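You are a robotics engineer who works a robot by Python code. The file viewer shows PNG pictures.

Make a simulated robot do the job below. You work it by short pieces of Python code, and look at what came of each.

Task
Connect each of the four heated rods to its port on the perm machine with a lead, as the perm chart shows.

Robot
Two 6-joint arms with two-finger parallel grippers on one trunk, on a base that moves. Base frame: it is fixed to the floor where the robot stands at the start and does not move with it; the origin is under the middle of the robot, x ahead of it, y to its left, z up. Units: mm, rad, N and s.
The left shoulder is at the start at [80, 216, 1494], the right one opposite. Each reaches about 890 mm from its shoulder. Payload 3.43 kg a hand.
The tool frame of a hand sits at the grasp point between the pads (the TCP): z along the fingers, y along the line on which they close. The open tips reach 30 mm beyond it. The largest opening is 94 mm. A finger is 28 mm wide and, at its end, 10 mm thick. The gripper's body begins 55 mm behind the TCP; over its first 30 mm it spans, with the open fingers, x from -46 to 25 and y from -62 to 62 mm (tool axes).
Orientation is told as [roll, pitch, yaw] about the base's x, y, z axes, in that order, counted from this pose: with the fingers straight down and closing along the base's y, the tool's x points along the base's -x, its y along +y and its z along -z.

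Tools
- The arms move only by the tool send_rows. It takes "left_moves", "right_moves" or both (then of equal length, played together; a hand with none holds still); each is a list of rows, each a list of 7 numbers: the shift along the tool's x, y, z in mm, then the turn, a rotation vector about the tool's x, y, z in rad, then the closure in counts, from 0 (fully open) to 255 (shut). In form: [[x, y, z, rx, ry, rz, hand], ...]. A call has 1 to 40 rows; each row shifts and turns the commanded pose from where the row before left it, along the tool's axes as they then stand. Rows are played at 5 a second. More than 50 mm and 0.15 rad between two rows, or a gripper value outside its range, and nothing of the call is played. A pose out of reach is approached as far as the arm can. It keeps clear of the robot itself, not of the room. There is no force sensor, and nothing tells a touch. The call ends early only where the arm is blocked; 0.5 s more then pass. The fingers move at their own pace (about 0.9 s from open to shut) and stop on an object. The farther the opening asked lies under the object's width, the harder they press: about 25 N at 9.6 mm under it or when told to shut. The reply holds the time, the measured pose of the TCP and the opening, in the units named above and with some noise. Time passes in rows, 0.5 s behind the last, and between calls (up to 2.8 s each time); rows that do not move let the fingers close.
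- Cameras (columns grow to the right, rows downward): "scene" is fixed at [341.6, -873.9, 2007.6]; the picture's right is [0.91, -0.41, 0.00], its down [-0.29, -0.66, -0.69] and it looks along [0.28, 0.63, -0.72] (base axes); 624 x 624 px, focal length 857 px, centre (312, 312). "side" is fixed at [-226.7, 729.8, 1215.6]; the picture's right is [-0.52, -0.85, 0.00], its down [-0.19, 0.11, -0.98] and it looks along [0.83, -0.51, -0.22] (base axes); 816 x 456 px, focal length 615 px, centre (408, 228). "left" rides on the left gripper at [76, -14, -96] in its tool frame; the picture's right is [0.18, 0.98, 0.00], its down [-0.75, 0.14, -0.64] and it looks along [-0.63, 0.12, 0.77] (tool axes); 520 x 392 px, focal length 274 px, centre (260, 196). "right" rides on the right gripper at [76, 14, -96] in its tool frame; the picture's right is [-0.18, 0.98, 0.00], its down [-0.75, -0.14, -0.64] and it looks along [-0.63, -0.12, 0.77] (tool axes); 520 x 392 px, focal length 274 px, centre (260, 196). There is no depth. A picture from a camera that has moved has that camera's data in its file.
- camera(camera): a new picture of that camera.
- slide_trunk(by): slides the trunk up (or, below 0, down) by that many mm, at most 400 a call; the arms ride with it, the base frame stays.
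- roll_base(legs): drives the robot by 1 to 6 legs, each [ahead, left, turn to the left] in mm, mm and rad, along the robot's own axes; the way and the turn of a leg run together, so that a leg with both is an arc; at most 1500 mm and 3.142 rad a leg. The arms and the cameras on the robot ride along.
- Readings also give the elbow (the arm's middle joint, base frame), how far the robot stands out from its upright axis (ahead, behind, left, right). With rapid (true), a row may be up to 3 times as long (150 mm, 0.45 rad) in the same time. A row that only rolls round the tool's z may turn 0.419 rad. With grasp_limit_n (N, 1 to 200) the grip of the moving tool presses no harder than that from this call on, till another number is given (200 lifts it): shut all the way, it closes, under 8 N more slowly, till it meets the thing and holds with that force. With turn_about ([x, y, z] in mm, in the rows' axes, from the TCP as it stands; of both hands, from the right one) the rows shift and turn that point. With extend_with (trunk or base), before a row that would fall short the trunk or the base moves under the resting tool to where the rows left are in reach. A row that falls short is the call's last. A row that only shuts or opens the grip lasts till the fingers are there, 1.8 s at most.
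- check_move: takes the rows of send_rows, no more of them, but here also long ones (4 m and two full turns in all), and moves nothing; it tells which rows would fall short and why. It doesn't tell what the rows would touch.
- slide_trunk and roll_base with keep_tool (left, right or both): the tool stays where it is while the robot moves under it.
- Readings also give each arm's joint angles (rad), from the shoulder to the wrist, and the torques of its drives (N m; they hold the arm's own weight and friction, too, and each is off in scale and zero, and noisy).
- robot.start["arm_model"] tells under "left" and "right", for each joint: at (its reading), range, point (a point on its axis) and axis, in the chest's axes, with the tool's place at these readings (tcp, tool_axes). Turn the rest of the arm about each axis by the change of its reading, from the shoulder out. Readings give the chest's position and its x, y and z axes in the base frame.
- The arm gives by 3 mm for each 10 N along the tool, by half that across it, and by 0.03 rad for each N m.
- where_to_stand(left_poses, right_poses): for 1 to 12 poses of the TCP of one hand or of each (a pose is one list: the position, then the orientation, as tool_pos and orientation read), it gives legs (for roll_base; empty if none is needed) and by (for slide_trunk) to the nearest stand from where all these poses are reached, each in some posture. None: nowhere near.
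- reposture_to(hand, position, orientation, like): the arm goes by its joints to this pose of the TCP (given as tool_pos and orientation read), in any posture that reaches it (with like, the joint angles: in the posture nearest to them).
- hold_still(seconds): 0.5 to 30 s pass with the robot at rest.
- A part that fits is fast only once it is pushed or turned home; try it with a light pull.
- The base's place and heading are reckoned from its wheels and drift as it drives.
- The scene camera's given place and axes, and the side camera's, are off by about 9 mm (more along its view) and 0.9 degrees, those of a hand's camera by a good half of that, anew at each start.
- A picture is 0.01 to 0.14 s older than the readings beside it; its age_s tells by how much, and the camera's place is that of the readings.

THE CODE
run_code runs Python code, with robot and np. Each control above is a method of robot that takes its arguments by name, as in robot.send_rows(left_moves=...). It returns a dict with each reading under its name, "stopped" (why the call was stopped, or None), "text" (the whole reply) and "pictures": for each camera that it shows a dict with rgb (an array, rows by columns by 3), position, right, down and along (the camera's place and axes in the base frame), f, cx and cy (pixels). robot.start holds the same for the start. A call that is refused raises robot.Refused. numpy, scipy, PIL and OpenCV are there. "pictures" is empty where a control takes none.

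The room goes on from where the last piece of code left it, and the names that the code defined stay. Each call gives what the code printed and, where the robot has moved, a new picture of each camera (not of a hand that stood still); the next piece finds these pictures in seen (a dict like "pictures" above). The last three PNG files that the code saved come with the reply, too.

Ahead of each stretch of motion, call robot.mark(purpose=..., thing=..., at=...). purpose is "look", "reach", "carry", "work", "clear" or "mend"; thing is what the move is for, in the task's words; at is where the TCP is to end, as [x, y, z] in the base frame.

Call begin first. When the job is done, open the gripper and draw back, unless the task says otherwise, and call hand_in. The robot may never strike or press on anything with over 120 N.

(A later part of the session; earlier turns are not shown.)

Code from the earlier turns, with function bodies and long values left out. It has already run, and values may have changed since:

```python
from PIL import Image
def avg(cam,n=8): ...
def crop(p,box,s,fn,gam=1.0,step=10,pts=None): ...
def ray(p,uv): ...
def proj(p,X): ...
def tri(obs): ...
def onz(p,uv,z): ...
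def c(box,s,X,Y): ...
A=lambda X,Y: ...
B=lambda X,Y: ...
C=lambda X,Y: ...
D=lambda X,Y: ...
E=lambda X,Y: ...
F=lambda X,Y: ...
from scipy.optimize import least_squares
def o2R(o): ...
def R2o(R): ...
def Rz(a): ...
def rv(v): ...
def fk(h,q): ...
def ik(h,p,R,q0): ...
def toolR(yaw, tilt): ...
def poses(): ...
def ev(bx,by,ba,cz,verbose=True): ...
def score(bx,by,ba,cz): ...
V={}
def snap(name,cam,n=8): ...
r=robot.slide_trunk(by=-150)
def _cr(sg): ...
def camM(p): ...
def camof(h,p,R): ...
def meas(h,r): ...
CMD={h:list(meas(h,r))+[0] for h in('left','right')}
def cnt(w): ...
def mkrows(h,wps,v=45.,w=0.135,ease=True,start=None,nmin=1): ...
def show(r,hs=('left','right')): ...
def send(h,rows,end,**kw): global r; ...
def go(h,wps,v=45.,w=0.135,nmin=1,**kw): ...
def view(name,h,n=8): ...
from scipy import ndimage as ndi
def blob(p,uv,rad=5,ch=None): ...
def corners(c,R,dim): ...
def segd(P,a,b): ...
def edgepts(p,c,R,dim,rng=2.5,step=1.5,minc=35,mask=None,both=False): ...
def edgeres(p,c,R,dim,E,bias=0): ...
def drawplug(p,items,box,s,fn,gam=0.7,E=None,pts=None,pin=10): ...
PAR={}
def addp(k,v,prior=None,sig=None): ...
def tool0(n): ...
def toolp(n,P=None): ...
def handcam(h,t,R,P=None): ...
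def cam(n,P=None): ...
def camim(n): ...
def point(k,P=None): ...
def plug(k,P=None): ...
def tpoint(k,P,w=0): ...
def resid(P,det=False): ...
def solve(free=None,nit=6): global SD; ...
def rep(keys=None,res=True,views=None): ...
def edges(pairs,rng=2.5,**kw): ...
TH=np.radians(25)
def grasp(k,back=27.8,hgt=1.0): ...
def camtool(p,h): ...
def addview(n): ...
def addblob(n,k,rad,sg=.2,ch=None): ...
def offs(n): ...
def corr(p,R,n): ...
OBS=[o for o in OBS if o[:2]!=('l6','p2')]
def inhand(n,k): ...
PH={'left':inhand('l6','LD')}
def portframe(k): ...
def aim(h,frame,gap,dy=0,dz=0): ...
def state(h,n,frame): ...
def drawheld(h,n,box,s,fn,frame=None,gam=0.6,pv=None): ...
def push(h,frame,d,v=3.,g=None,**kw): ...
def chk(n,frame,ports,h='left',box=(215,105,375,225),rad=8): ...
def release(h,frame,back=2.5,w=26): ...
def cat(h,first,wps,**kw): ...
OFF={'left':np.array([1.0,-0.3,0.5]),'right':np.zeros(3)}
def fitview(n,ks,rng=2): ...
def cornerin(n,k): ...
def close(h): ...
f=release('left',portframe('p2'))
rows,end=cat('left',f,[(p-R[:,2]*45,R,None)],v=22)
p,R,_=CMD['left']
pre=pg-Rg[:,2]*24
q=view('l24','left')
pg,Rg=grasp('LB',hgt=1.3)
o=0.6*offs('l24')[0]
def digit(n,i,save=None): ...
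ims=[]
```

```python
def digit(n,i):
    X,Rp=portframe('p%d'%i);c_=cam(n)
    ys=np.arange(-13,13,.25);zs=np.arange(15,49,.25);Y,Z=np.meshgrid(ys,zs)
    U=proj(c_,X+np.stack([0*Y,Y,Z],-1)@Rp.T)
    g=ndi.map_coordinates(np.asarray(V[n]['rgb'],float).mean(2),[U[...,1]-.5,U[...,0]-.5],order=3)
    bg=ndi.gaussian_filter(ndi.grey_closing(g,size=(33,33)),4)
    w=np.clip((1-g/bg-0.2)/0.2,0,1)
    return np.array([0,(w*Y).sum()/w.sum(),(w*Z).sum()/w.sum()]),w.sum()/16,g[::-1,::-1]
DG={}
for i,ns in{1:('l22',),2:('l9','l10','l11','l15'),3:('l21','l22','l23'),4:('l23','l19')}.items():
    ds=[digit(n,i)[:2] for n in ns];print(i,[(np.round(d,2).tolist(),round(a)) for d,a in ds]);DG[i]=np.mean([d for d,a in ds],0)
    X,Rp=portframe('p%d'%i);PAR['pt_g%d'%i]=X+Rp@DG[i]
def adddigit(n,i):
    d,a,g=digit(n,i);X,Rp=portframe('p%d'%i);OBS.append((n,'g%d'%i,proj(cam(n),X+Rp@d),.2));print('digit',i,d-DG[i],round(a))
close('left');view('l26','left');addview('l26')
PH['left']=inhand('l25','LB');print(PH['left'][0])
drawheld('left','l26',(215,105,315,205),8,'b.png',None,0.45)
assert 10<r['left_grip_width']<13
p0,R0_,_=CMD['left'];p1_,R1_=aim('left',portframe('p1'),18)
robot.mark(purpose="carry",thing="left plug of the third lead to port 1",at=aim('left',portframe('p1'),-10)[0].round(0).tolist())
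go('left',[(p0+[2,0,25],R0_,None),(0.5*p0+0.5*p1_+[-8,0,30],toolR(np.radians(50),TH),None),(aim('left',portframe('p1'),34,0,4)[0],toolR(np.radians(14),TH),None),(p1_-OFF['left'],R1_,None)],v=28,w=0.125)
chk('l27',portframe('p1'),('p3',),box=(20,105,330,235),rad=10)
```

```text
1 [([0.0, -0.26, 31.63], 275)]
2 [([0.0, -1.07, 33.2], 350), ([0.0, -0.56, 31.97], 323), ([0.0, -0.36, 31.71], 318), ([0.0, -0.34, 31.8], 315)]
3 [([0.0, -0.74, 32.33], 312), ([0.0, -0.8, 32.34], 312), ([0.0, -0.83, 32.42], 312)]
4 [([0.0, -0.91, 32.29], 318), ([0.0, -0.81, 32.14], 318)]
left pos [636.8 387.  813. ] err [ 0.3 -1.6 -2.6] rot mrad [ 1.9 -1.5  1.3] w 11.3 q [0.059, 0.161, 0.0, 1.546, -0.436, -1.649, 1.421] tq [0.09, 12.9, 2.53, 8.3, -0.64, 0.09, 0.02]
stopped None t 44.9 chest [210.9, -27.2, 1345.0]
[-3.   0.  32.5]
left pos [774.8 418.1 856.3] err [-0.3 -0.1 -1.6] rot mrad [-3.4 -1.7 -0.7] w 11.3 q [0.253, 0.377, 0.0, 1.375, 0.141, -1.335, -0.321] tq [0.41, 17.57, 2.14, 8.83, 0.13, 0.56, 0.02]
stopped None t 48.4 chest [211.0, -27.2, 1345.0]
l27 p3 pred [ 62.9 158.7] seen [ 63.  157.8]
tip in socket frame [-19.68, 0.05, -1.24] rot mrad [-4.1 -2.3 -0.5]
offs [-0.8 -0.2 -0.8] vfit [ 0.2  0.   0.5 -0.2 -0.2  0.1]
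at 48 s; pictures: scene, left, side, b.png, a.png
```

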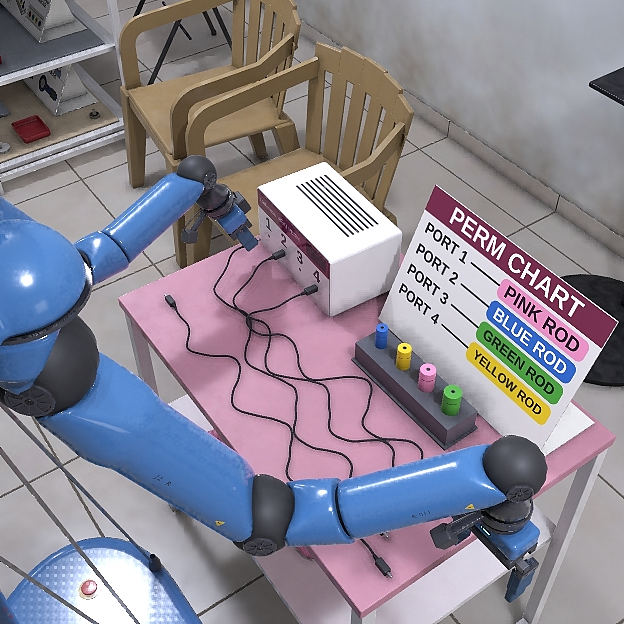

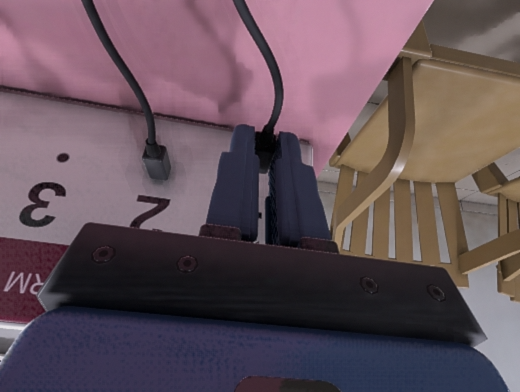

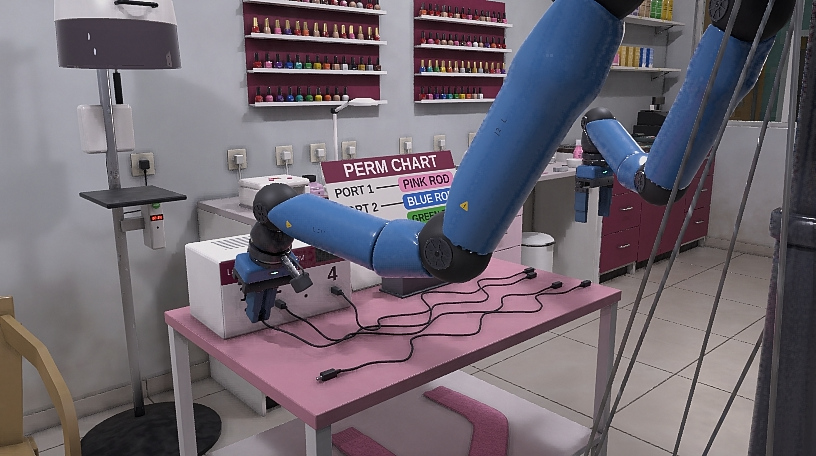

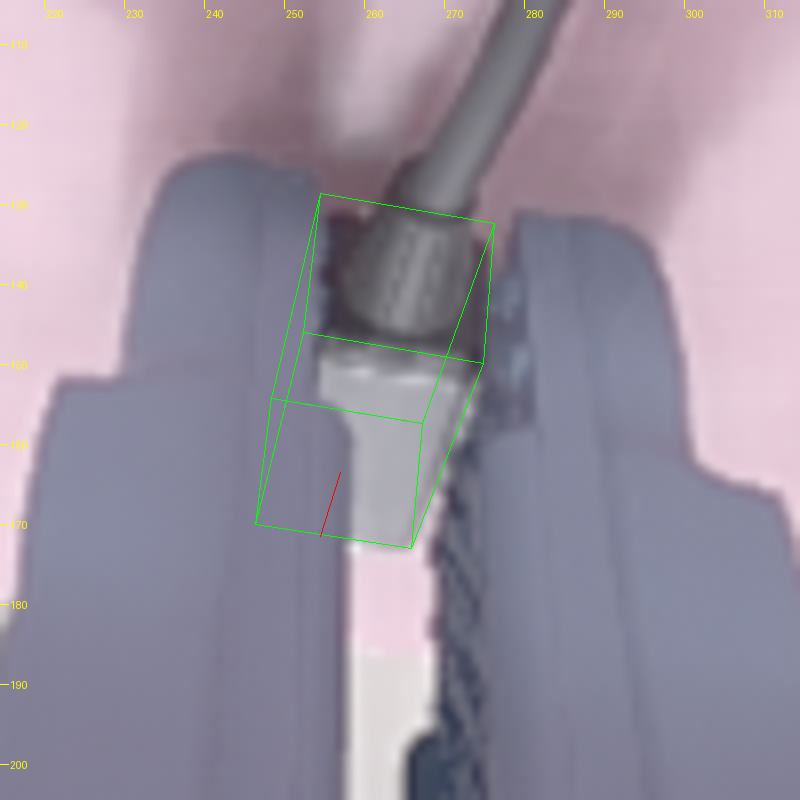

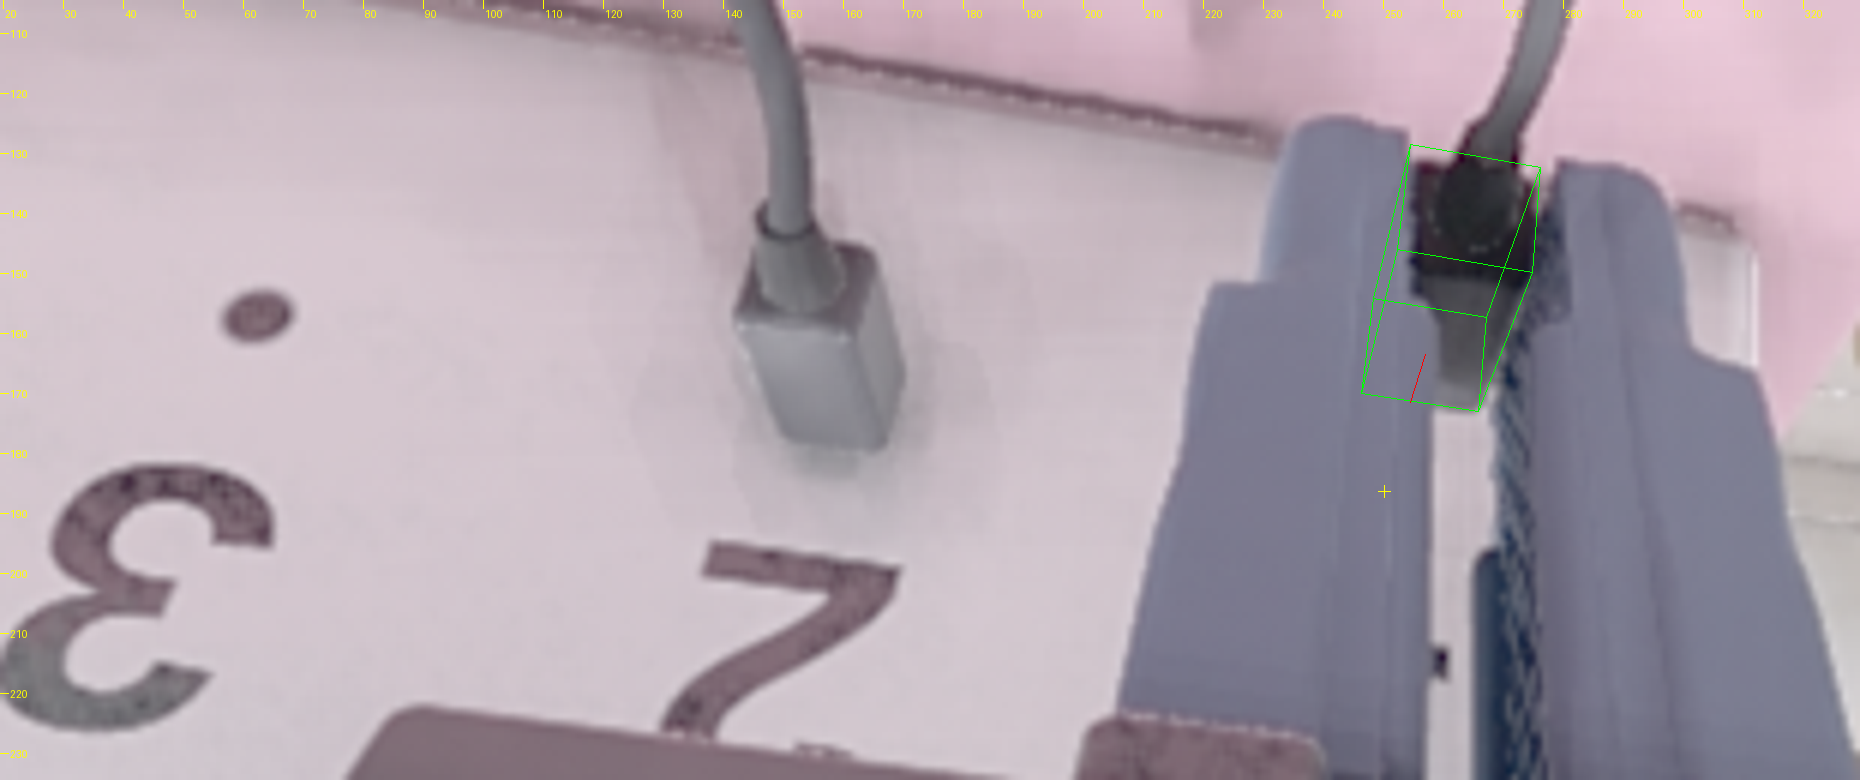

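```python
def rect(n,i,dy=0,dz=0):
    X,Rp=portframe('p%d'%i);c_=cam(n)
    Y,Z=np.meshgrid(np.arange(-15,15,.25),np.arange(14,50,.25))
    U=proj(c_,X+np.stack([0*Y,Y+dy,Z+dz],-1)@Rp.T)
    g=ndi.map_coordinates(np.asarray(V[n]['rgb'],float).mean(2),[U[...,1]-.5,U[...,0]-.5],order=1,mode='nearest')
    u,v=U[...,0],U[...,1]
    m=(v<222+(u-88)*0.127-3)&(u>3)&(u<517)&~((u>229-(v-130)*0.3-4)&(u<296+(v-135)*0.33+4))
    bg=ndi.gaussian_filter(ndi.grey_closing(g,size=(33,33)),4)
    return ndi.gaussian_filter(np.clip((1-g/bg-0.12)/0.35,0,1),2),m,Y,Z
TM={1:rect('l22',1),2:rect('l11',2),3:rect('l22',3),4:rect('l19',4)}
def adddigit(n,i):
    T,mt,Y,Z=TM[i];m=ndi.binary_erosion(rect(n,i)[1]&mt,iterations=6)
    f=lambda d:(rect(n,i,*d)[0]-T)[m]
    s=least_squares(f,[0.,0.],diff_step=None,x_scale=1,jac=lambda d:np.array([(f(d+e*.1)-f(d-e*.1))/.2 for e in np.eye(2)]).T)
    X,Rp=portframe('p%d'%i);w=T*m;c0=np.array([0,(w*Y).sum()/w.sum(),(w*Z).sum()/w.sum()])
    key='g%d%s'%(i,n);PAR['pt_'+key]=X+Rp@c0
    OBS.append((n,key,proj(cam(n),X+Rp@(c0+[0,*s.x])),.2));print('digit',i,np.round(s.x,2).tolist(),m.mean().round(2))
def heldedges(n,h):
    a=np.asarray(V[n]['rgb'],float)[...,0];t,R=toolp(n);ct,Rt=PH[h];c_=cam(n);dim=PAR['dim'];out=[]
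    cols={'left':((260,264),(256,259)),'right':RCOLS}[h]
    for (u0,u1),sx,sz in((cols[0],1,1),(cols[1],-1,-1)):
        U=proj(c_,np.array([t+R@(ct+Rt@(dim/2*[sx,sy,sz])) for sy in(-1,1)]));um=(u0+u1)/2
        vp=U[0,1]+(um-U[0,0])*(U[1,1]-U[0,1])/(U[1,0]-U[0,0])
        vs=np.arange(vp-4,vp+4,.05);g=ndi.map_coordinates(a[:,u0:u1].mean(1),[vs-.5],order=3)
        out.append(vs[np.argmax(sx*np.gradient(g))]-vp)
    return np.round(out,2)
RCOLS=((260,264),(256,259))
cur=PH['left']
for n,(nn,k) in{'l8':('l6','LD'),'l9':('l6','LD'),'l19':('l17','LC'),'l20':('l17','LC'),'l26':('l25','LB'),'l27':('l25','LB')}.items():
    PH['left']=inhand(nn,k);print(n,np.round(heldedges(n,'left'),2).tolist())
PH['left']=(cur[0]+cur[1][:,2]*0.65,cur[1]);print(heldedges('l27','left').tolist())
adddigit('l27',2);adddigit('l27',3);solve(lambda k:k=='v_l27');e,a=state('left','l27',portframe('p1'))
```

```text
l8 [-0.85, 0.7]
l9 [-0.85, 0.8]
l19 [-1.3, 0.2]
l20 [-1.4, 0.3]
l26 [0.85, 1.8]
l27 [0.9, 1.75]
[-0.05, 0.75]
digit 2 [0.68, -0.09] 0.53
digit 3 [0.09, 0.05] 0.54
tip in socket frame [-19.1, -0.41, -0.76] rot mrad [-3.3 -2.4 -0.2]
at 48 s; pictures: none, as the robot has not moved
```

```python
BASE={'left':np.array([-1.1,0.5])}
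def adjust(h,n):
    ct,Rt=PH[h]
    def st(x): PH[h]=(ct+Rt[:,2]*x[0],Rt@rv([0,-x[1]/1000,0]))
    def f(x): st(x);return heldedges(n,h)-BASE[h]
    x=np.zeros(2)
    for it in range(2):
        f0=f(x);J=np.array([(f(x+[.8,0])-f0)/.8,(f(x+[0,40])-f0)/40]).T
        x=x-np.linalg.solve(J.T@J/.25**2+np.diag([1/2.**2,1/15.**2]),J.T@f0/.25**2+x/[4,225])
    print('in-hand shift up, pitch',np.round(x,2).tolist(),f(x).tolist());st(x)
PH['left']=cur;adjust('left','l27');e,a=state('left','l27',portframe('p1'))
def chk(n,frame,ports,digs=(),h='left',box=(215,105,375,225),rad=8,s=6):
    view(n,h);addview(n)
    for k in ports: addblob(n,k,rad,.15)
    for i in digs: adddigit(n,i)
    solve(lambda k:k=='v_'+n);e=state(h,n,frame);print('offs',frame[1].T@offs(n)[0],'vfit',PAR['v_'+n],'held',(heldedges(n,h)-BASE[h]).round(2).tolist())
    drawheld(h,n,box,s,'a.png',frame,0.45);return e
def advance(h,frame,e,gap,v=8):
    return push(h,frame,[-gap-e[0],-e[1],-e[2]],v=v)
advance('left',portframe('p1'),e,3)
e,a=chk('l28',portframe('p1'),('p3',),(2,3),box=(10,105,330,235),rad=11,s=5)
```

```text
in-hand shift up, pitch [1.08, 17.34] [0.20000000000000007, -0.2]
tip in socket frame [-19.1, -0.41, 0.06] rot mrad [ -3.3 -19.8  -0.2]
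left pos [791.5 419.3 856.6] err [ 0.5 -1.4 -1.2] rot mrad [-1.9  0.6  0.1] w 11.3 q [0.241, 0.428, 0.0, 1.297, 0.134, -1.307, -0.312] tq [-0.13, 17.45, 2.14, 8.84, 0.08, 0.33, -0.04]
stopped None t 49.7 chest [211.0, -27.1, 1345.0]
l28 p3 pred [ 50.1 144.5] seen [ 48.8 143.3]
digit 2 [-0.14, -0.59] 0.62
digit 3 [-0.84, -0.52] 0.57
tip in socket frame [-1.74, -0.73, -0.26] rot mrad [ -1.1 -16.5   0.1]
offs [ 1.1 -1.5 -1.1] vfit [ 1.2  0.1  0.1  0.8 -0.1  0.7] held [0.1, -0.15]
at 50 s; pictures: scene, left, side, a.png
```

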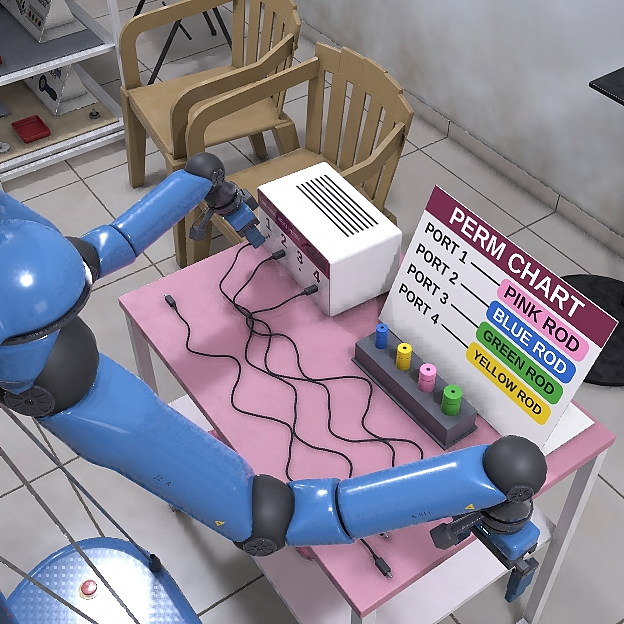

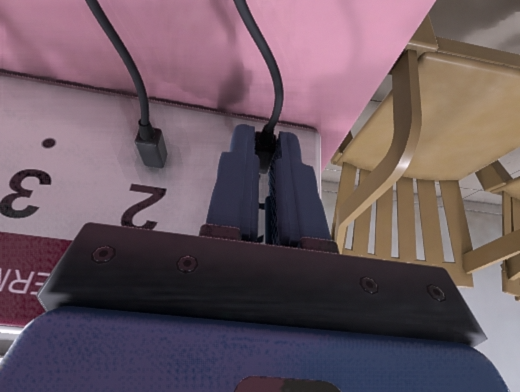

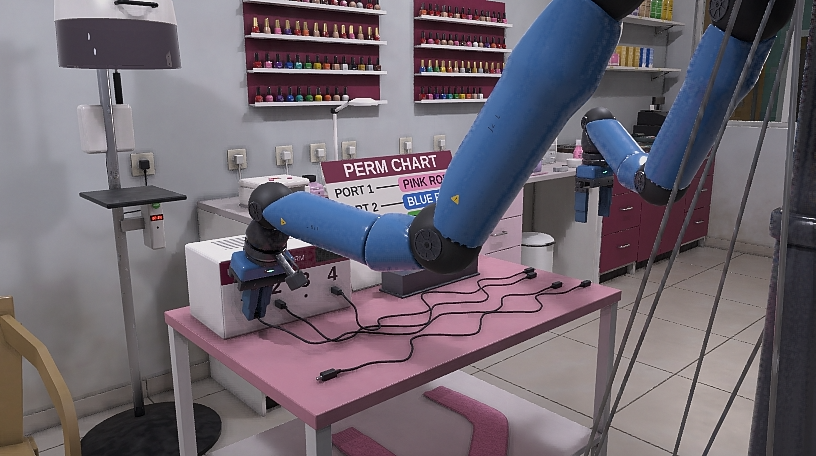

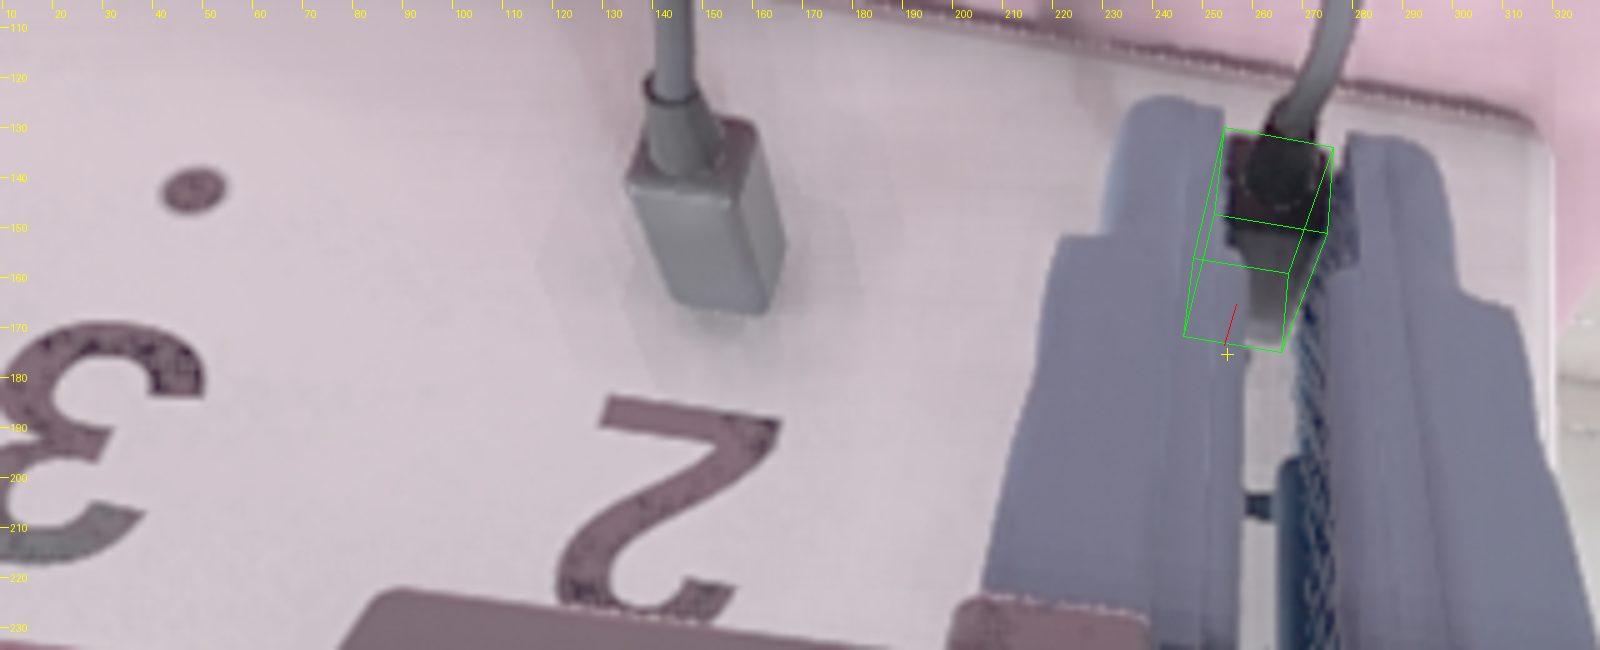

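```python
def seat(h,frame,e,over=9.7,v=2.8,depth=10.3):
    p,R,_=CMD[h];F=frame[1]
    a=p+F@np.array([min(0.6,max(0,-e[0]-1.2)),-e[1],-e[2]]);b=p+F@np.array([-e[0]+depth+over,-e[1],-e[2]])
    r1,end,_=mkrows(h,[(a,R,None)],v=3);r2,end,_=mkrows(h,[(b,R,None)],v=v,start=end)
    return send(h,r1+r2,end)
robot.mark(purpose="work",thing="press the plug into port 1",at=aim('left',portframe('p1'),-10)[0].round(0).tolist())
seat('left',portframe('p1'),np.array([-2.2,-0.55,-0.15]))
e,a=chk('l29',portframe('p1'),('p3',),(2,3),box=(10,105,330,235),rad=12,s=5)
```

```text
left pos [805.5 422.5 857.9] err [-7.4 -1.5 -0.1] rot mrad [-6.3 13.1 -1.1] w 11.2 q [0.234, 0.487, 0.0, 1.203, 0.131, -1.29, -0.309] tq [-1.67, 25.98, 1.82, 10.66, 0.54, 3.78, 0.03]
stopped None t 51.7 chest [207.4, -31.1, 1344.3]
l29 p3 pred [ 35.4 127.3] seen [ 37.6 128.8]
digit 2 [1.46, 0.44] 0.76
digit 3 [1.49, 0.56] 0.4
tip in socket frame [10.88, -0.72, 0.14] rot mrad [-4.8 -3.7 -0.7]
offs [-8.1 -1.9 -0.4] vfit [-0.1 -1.3 -0.3  1.   0.1 -0.2] held [-0.5, -0.2]
at 52 s; pictures: scene, left, side, a.png
```

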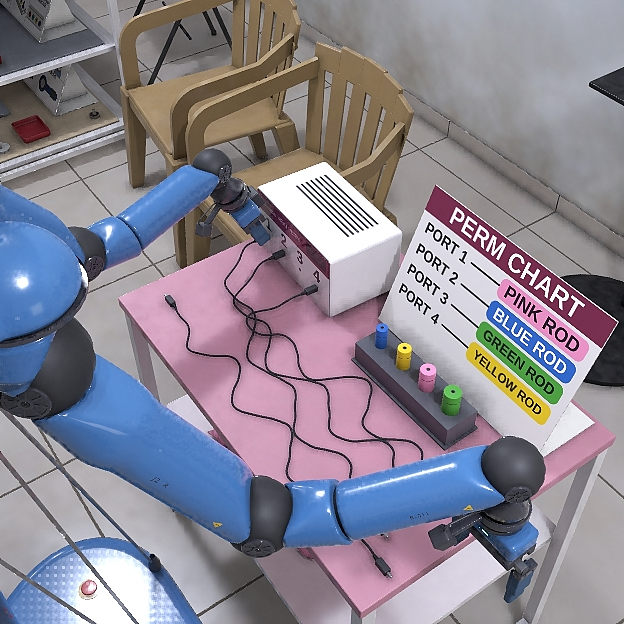

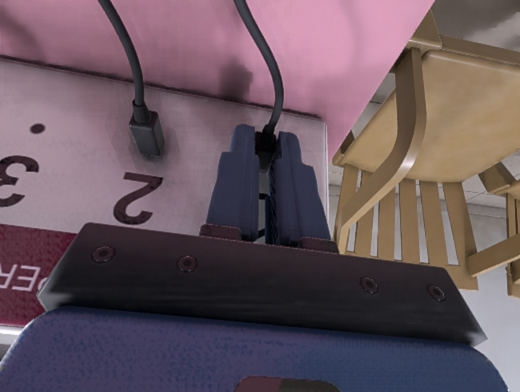

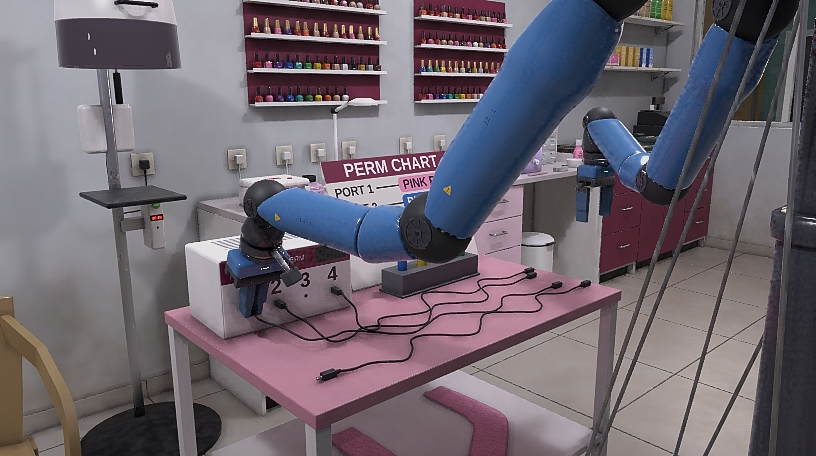

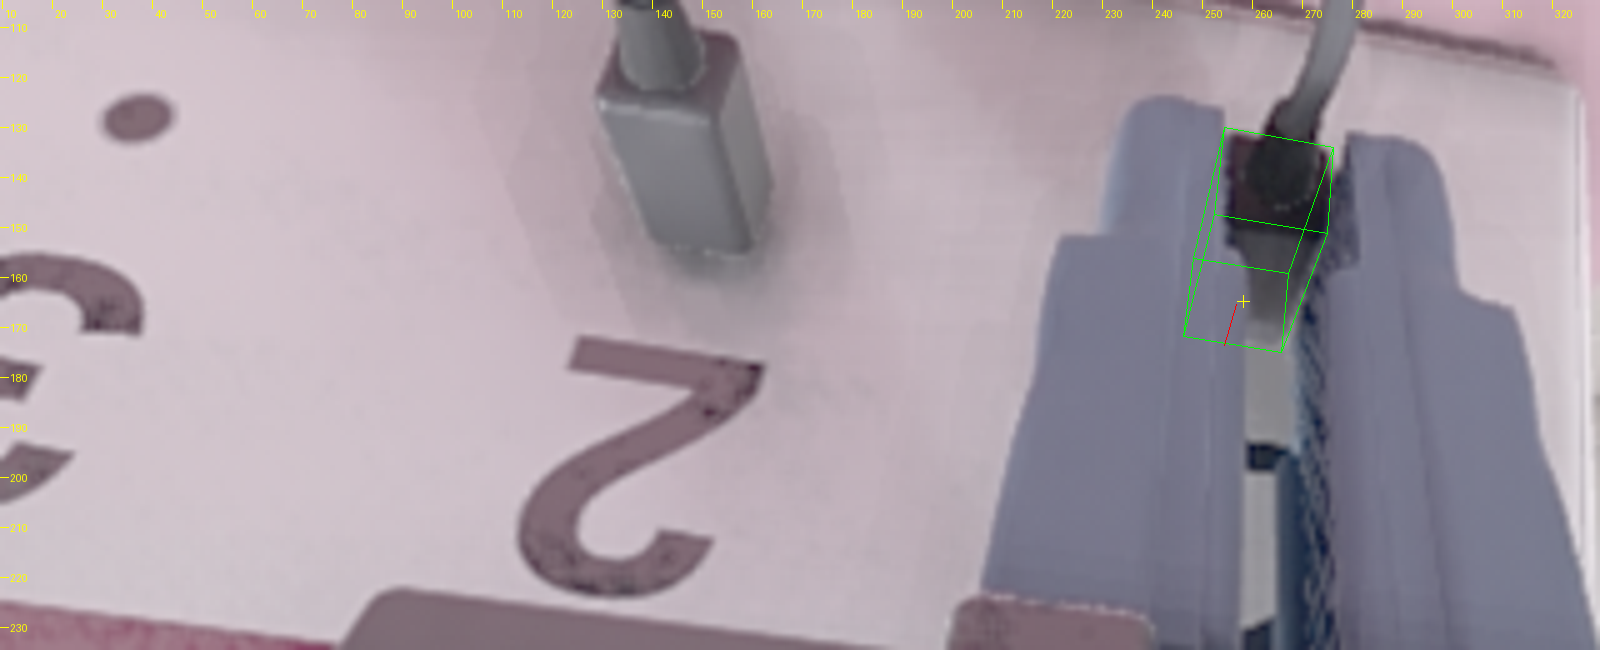

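```python
robot.mark(purpose="work",thing="light pull on the plug in port 1",at=aim('left',portframe('p1'),-10)[0].round(0).tolist())
push('left',portframe('p1'),[-12.8,0,0],v=3)
e,a=chk('l30',portframe('p1'),('p3',),(2,3),box=(10,105,330,235),rad=12,s=4)
```

```text
left pos [804.9 421.6 857. ] err [ 4.7 -0.8 -1. ] rot mrad [-0.9 -7.4 -2.9] w 11.2 q [0.237, 0.457, 0.0, 1.251, 0.136, -1.283, -0.312] tq [1.52, 15.26, 2.04, 7.43, -0.46, -0.97, 0.04]
stopped None t 53.1 chest [213.2, -29.3, 1345.0]
l30 p3 pred [ 36.6 129.7] seen [ 37.2 129.5]
digit 2 [0.45, -0.28] 0.73
digit 3 [0.29, -0.23] 0.43
tip in socket frame [11.01, -0.78, 0.29] rot mrad [ -0.9 -24.9  -1.3]
offs [ 4.3 -2.1 -1.1] vfit [ 0.2 -0.4  0.2  0.7  0.1  0.1] held [-0.45, -0.15]
at 53 s; pictures: scene, right, side, a.png
```

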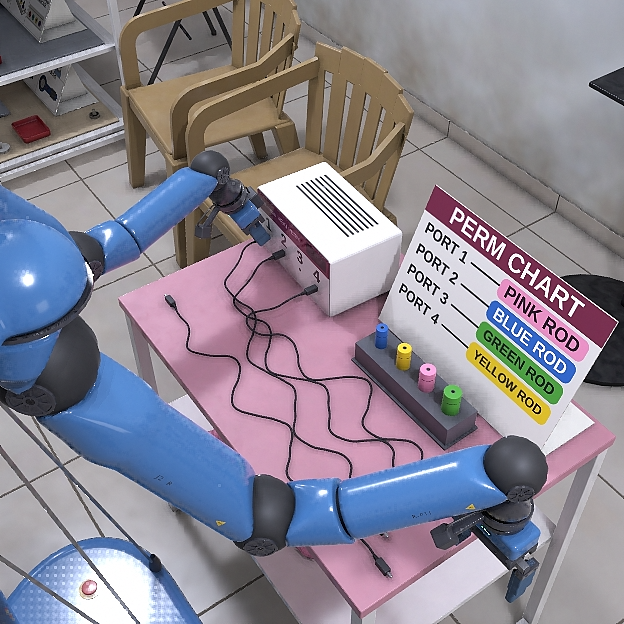

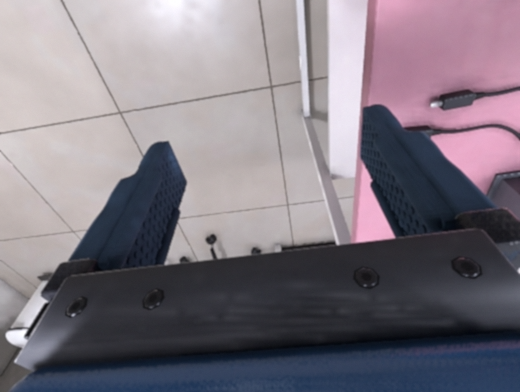

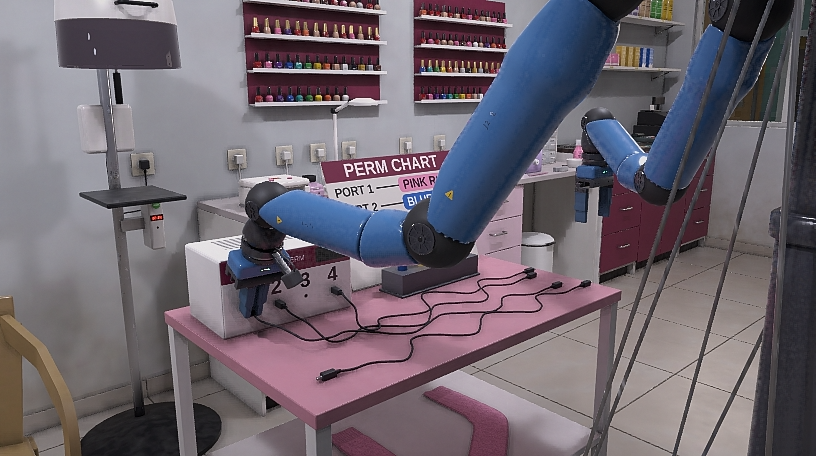

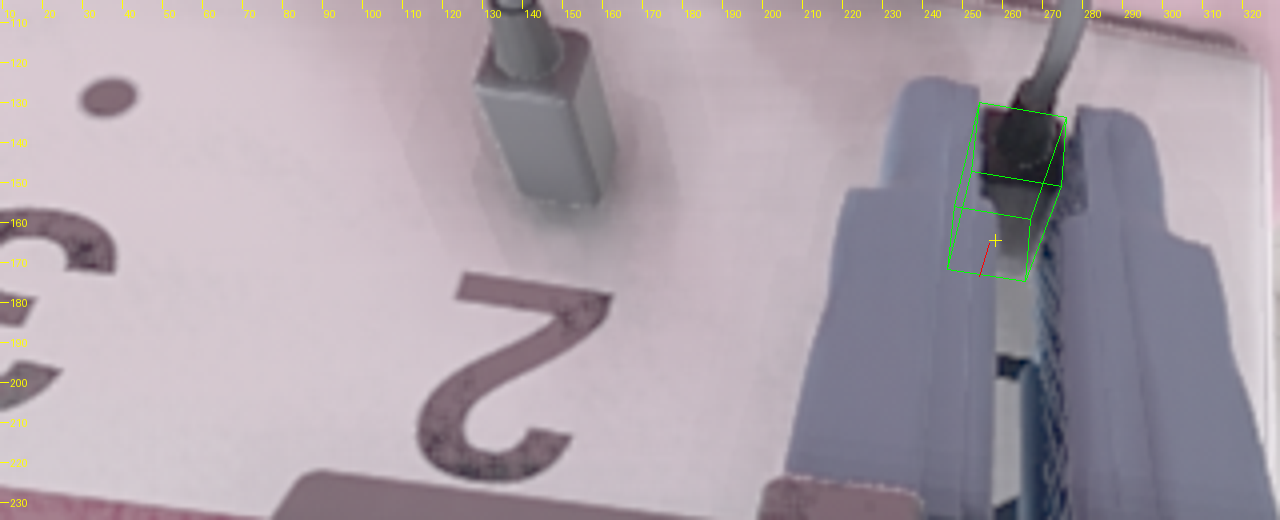

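```python
robot.mark(purpose="clear",thing="plug in port 1",at=(CMD['left'][0]-CMD['left'][1][:,2]*45).round(0).tolist())
f=release('left',portframe('p1'),back=3.2);p,R,_=f[1]
rows,end=cat('left',f,[(p-R[:,2]*45,R,None)],v=22)
send('left',rows,end);q=view('l31','left');addview('l31')
crop(q,(0,20,400,230),3,'a.png',0.6)
pg,Rg=grasp('LA',hgt=1.3)
robot.mark(purpose="reach",thing="left plug of the nearest lead",at=pg.round(0).tolist())
p,R,_=CMD['left'];pre=pg-Rg[:,2]*24
go('left',[(0.5*(p+pre)+[0,-5,22],toolR(np.radians(58),TH),None),(pg-Rg[:,2]*50+[6,0,0],toolR(np.radians(92),TH),None),(pre,Rg,None)],v=35,w=0.13);q=view('l32','left');addview('l32')
drawplug(camim('l32'),[plug(k) for k in('LA',)],(200,50,340,190),7,'b.png')
```

```text
left pos [784.3 420.3 897.9] err [-0.2 -0.1 -0.8] rot mrad [ 3.9 -1.7  0.7] w 26.2 q [0.246, 0.417, 0.0, 1.442, 0.129, -1.438, -0.302] tq [0.46, 17.9, 2.29, 7.96, 0.08, 0.41, 0.02]
stopped None t 55.1 chest [211.4, -29.0, 1344.4]
left pos [597.7 348.5 837. ] err [ 0.7  1.1 -0. ] rot mrad [ 4.9 -1.  -3.5] w 26.2 q [-0.017, 0.038, 0.0, 1.772, -0.449, -1.778, 1.457] tq [-0.03, 10.16, 2.48, 8.61, -0.57, -0.08, -0.09]
stopped None t 58.4 chest [211.2, -29.1, 1344.4]
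at 58 s; pictures: scene, left, side, a.png, b.png
```

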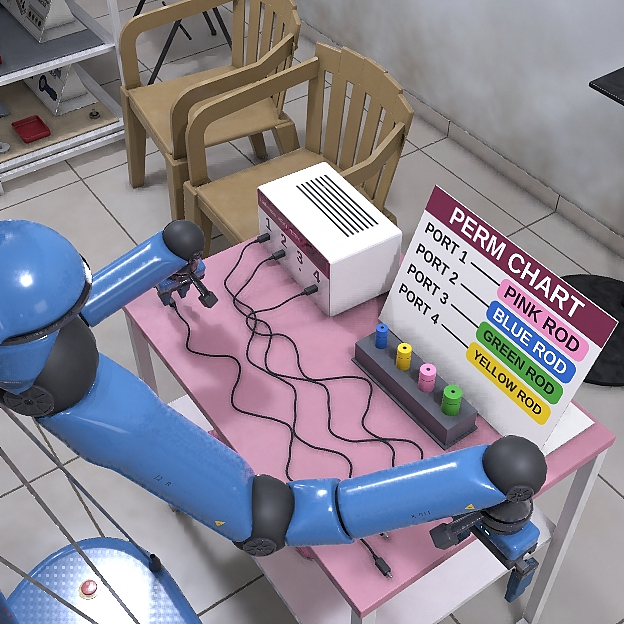

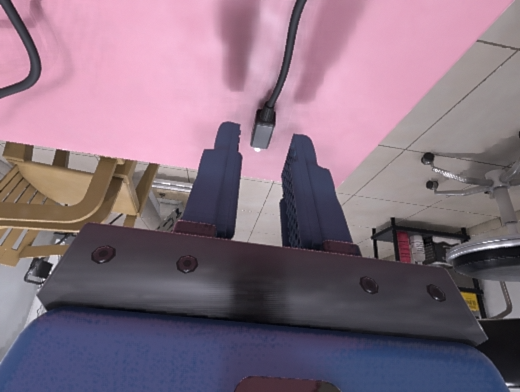

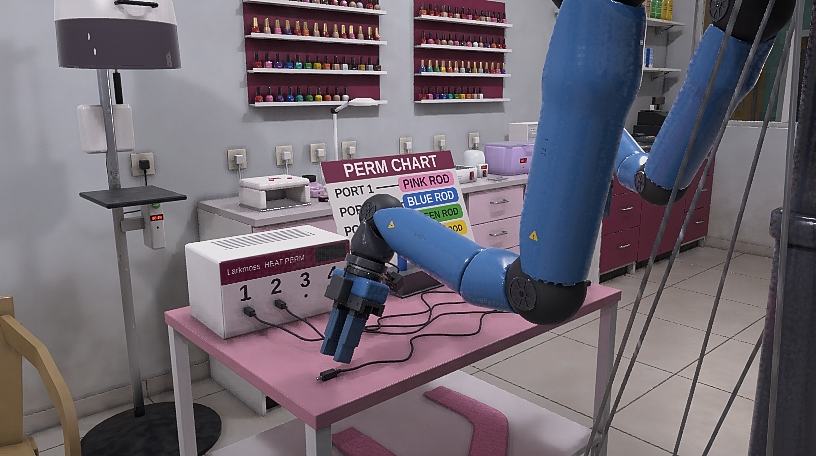

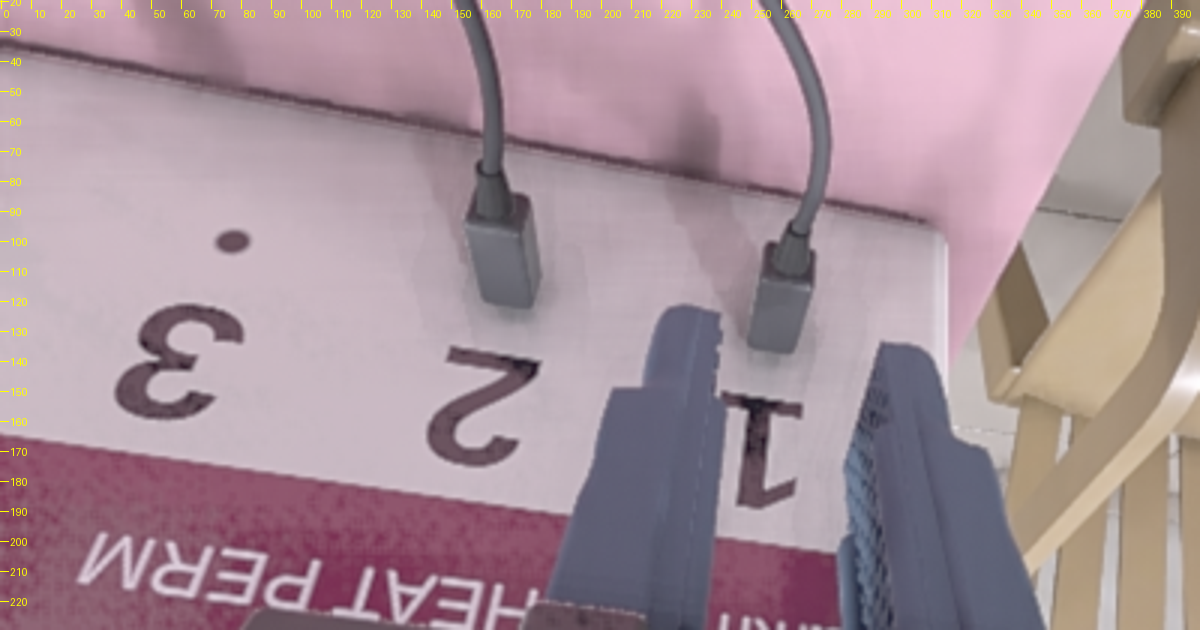

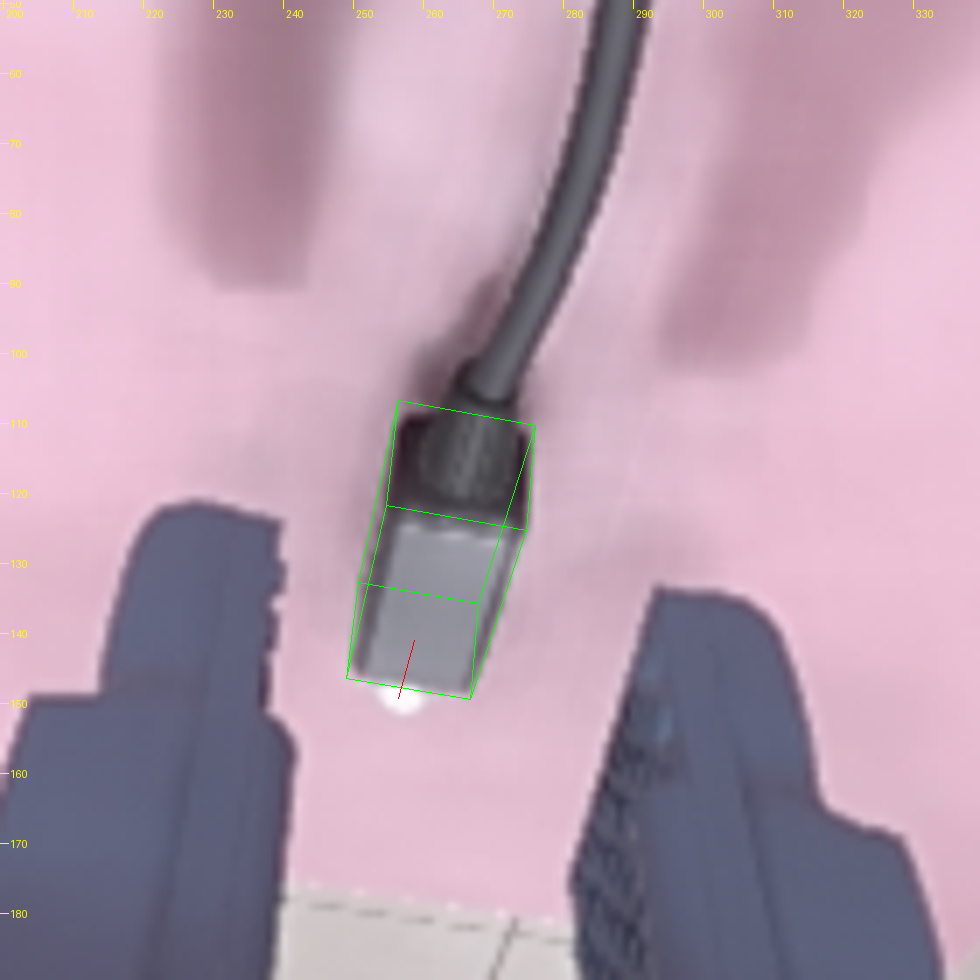

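```python
fitview('l32',['LA']);cornerin('l32','LA')
pg,Rg=grasp('LA',hgt=1.4,back=27.5);o=0.4*offs('l32')[0]+[0,-0.3,-0.3]
go('left',[(pg-o,Rg,None)],v=12);view('l33','left');addview('l33')
fitview('l33',['LA'],3);cornerin('l33','LA')
drawplug(camim('l33'),[plug(k) for k in('LA',)],(200,80,330,200),7,'b.png')
```

```text
v_l32 [0.28, -0.26, 0.07, -0.04, -0.17, -0.13] +- [0.14, 0.42, 0.35, 1.19, 1.19, 1.18]
pl_LA [592.86, 372.36, 1734.49] +- [0.03, 0.05, 2.93]
l32 LAe 0.34(49)
corner in plug frame [-25.   -0.4  17.6] offs [0.3 0.3 0.1]
left pos [595.7 358.2 814.8] err [ 0.5  0.3 -0.8] rot mrad [ 2.5  1.3 -5.1] w 26.2 q [0.01, 0.033, 0.0, 1.705, -0.443, -1.703, 1.461] tq [0.43, 11.1, 2.12, 8.09, -0.52, 0.16, -0.07]
stopped None t 59.2 chest [211.3, -29.0, 1344.4]
v_l33 [0.01, -0.19, 0.81, 0.04, -0.23, 0.03] +- [0.13, 0.4, 0.29, 1.2, 1.19, 1.18]
pl_LA [592.86, 372.37, 1734.33] +- [0.02, 0.05, 2.56]
l33 LAe 0.49(51)
corner in plug frame [-14.9  -0.2  -4.7] offs [ 0.4 -0.2 -0.8]
at 59 s; pictures: scene, left, side, b.png
```

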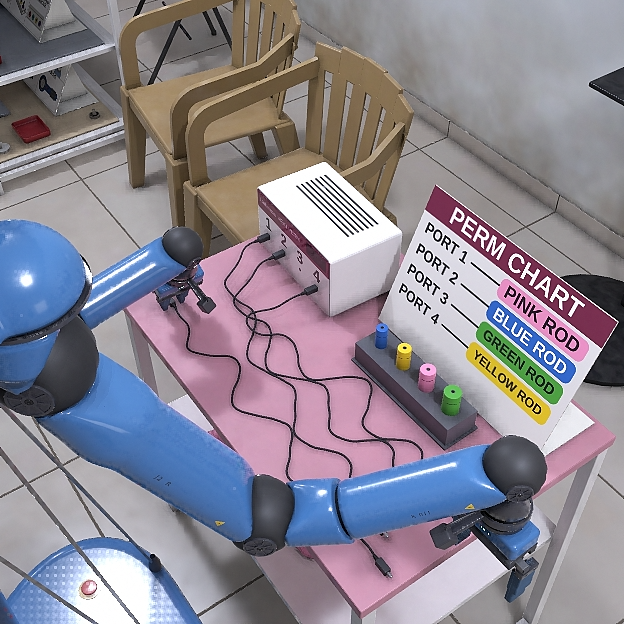

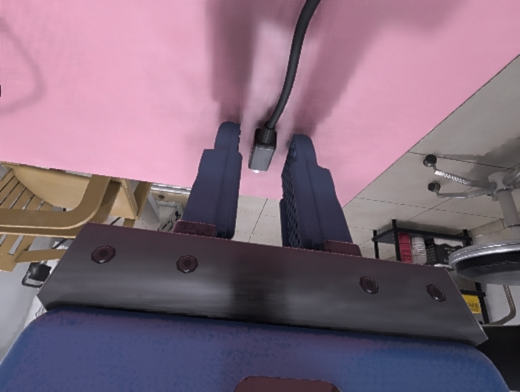

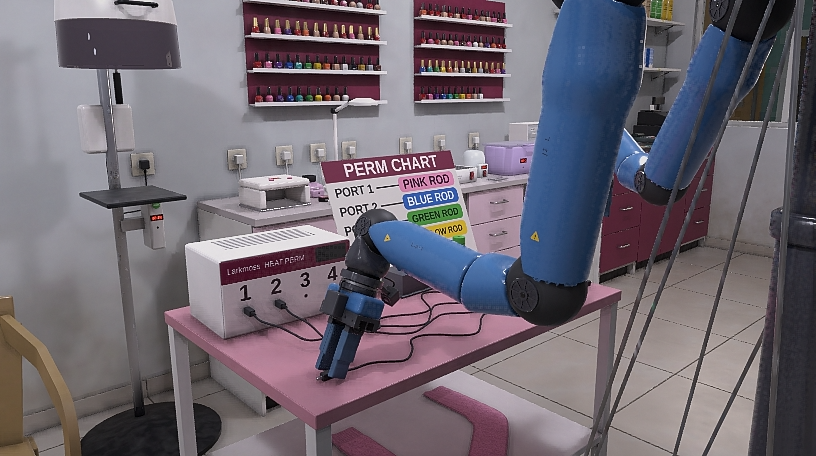

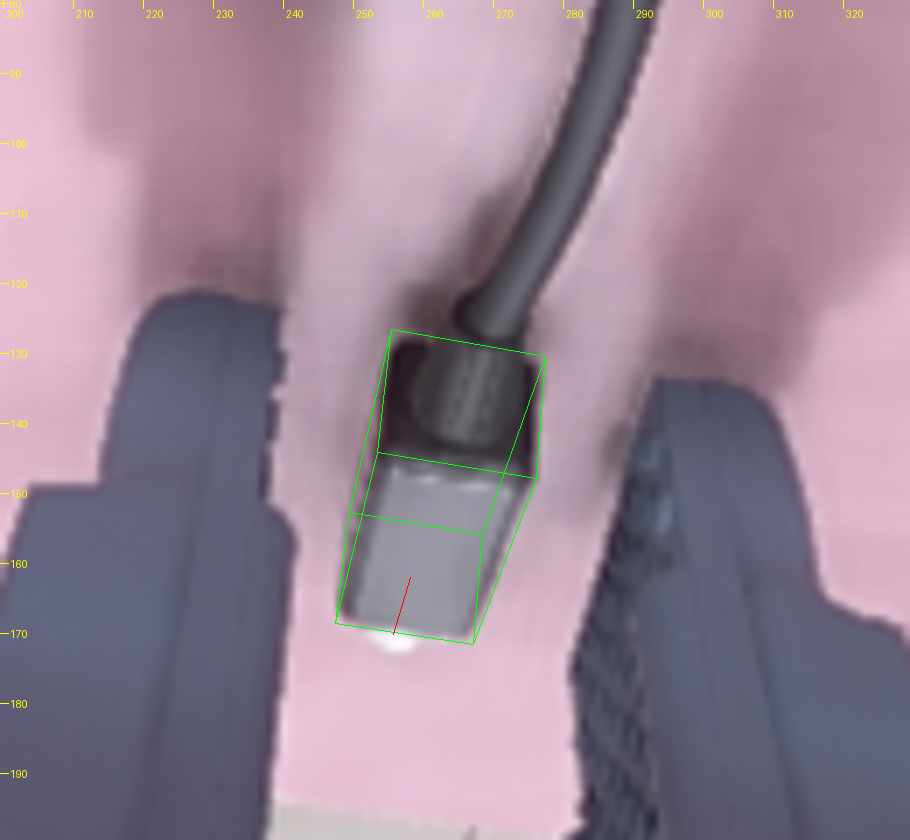

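```python
close('left');view('l34','left');addview('l34')
PH['left']=inhand('l33','LA');print(PH['left'][0],heldedges('l34','left').tolist())
assert 10<r['left_grip_width']<13
p0,R0_,_=CMD['left'];p1_,R1_=aim('left',portframe('p3'),16)
robot.mark(purpose="carry",thing="left plug of the nearest lead to port 3",at=aim('left',portframe('p3'),-10)[0].round(0).tolist())
go('left',[(p0+[3,-2,28],R0_,None),(0.5*p0+0.5*p1_+[-8,0,48],toolR(np.radians(50),TH),None),(aim('left',portframe('p3'),38,0,14)[0],toolR(np.radians(13),TH),None),(p1_-[0.6,-0.3,-0.2],R1_,None)],v=28,w=0.125)
e,a=chk('l35',portframe('p3'),(),(1,2,4),box=(110,105,470,245),s=4)
adjust('left','l35');e,a=state('left','l35',portframe('p3'))
```

```text
left pos [595.6 358.  816. ] err [0.4 0.1 0.4] rot mrad [3.6 0.6 3.5] w 11.2 q [0.01, 0.037, 0.0, 1.703, -0.443, -1.709, 1.468] tq [0.17, 10.95, 2.46, 8.43, -0.63, 0.01, -0.01]
stopped None t 59.9 chest [211.4, -29.0, 1344.4]
[-1.5  0.  32. ] [-1.3, -0.15]
left pos [795.9 294.7 858.1] err [ 1.3 -1.1 -0.7] rot mrad [1.8 0.4 0.8] w 11.2 q [-0.012, 0.323, 0.0, 1.457, 0.019, -1.342, -0.051] tq [0.35, 16.16, 1.96, 9.07, -0.05, 0.38, 0.02]
stopped None t 63.5 chest [211.1, -29.1, 1344.4]
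digit 1 [0.32, 0.7] 0.58
digit 2 [0.69, 0.68] 0.4
digit 4 [0.35, 0.77] 0.57
tip in socket frame [-15.91, -1.65, -1.08] rot mrad [2.9 0.2 1.9]
offs [ 0.7 -2.2 -1.3] vfit [ 0.1 -0.4 -0.7  0.3  0.2  0.2] held [-0.2, -0.6]
in-hand shift up, pitch [-0.27, 6.2] [0.10000000000000009, -0.09999999999999998]
tip in socket frame [-15.91, -1.65, -1.21] rot mrad [ 2.9 -6.   1.9]
at 64 s; pictures: scene, left, side, a.png
```

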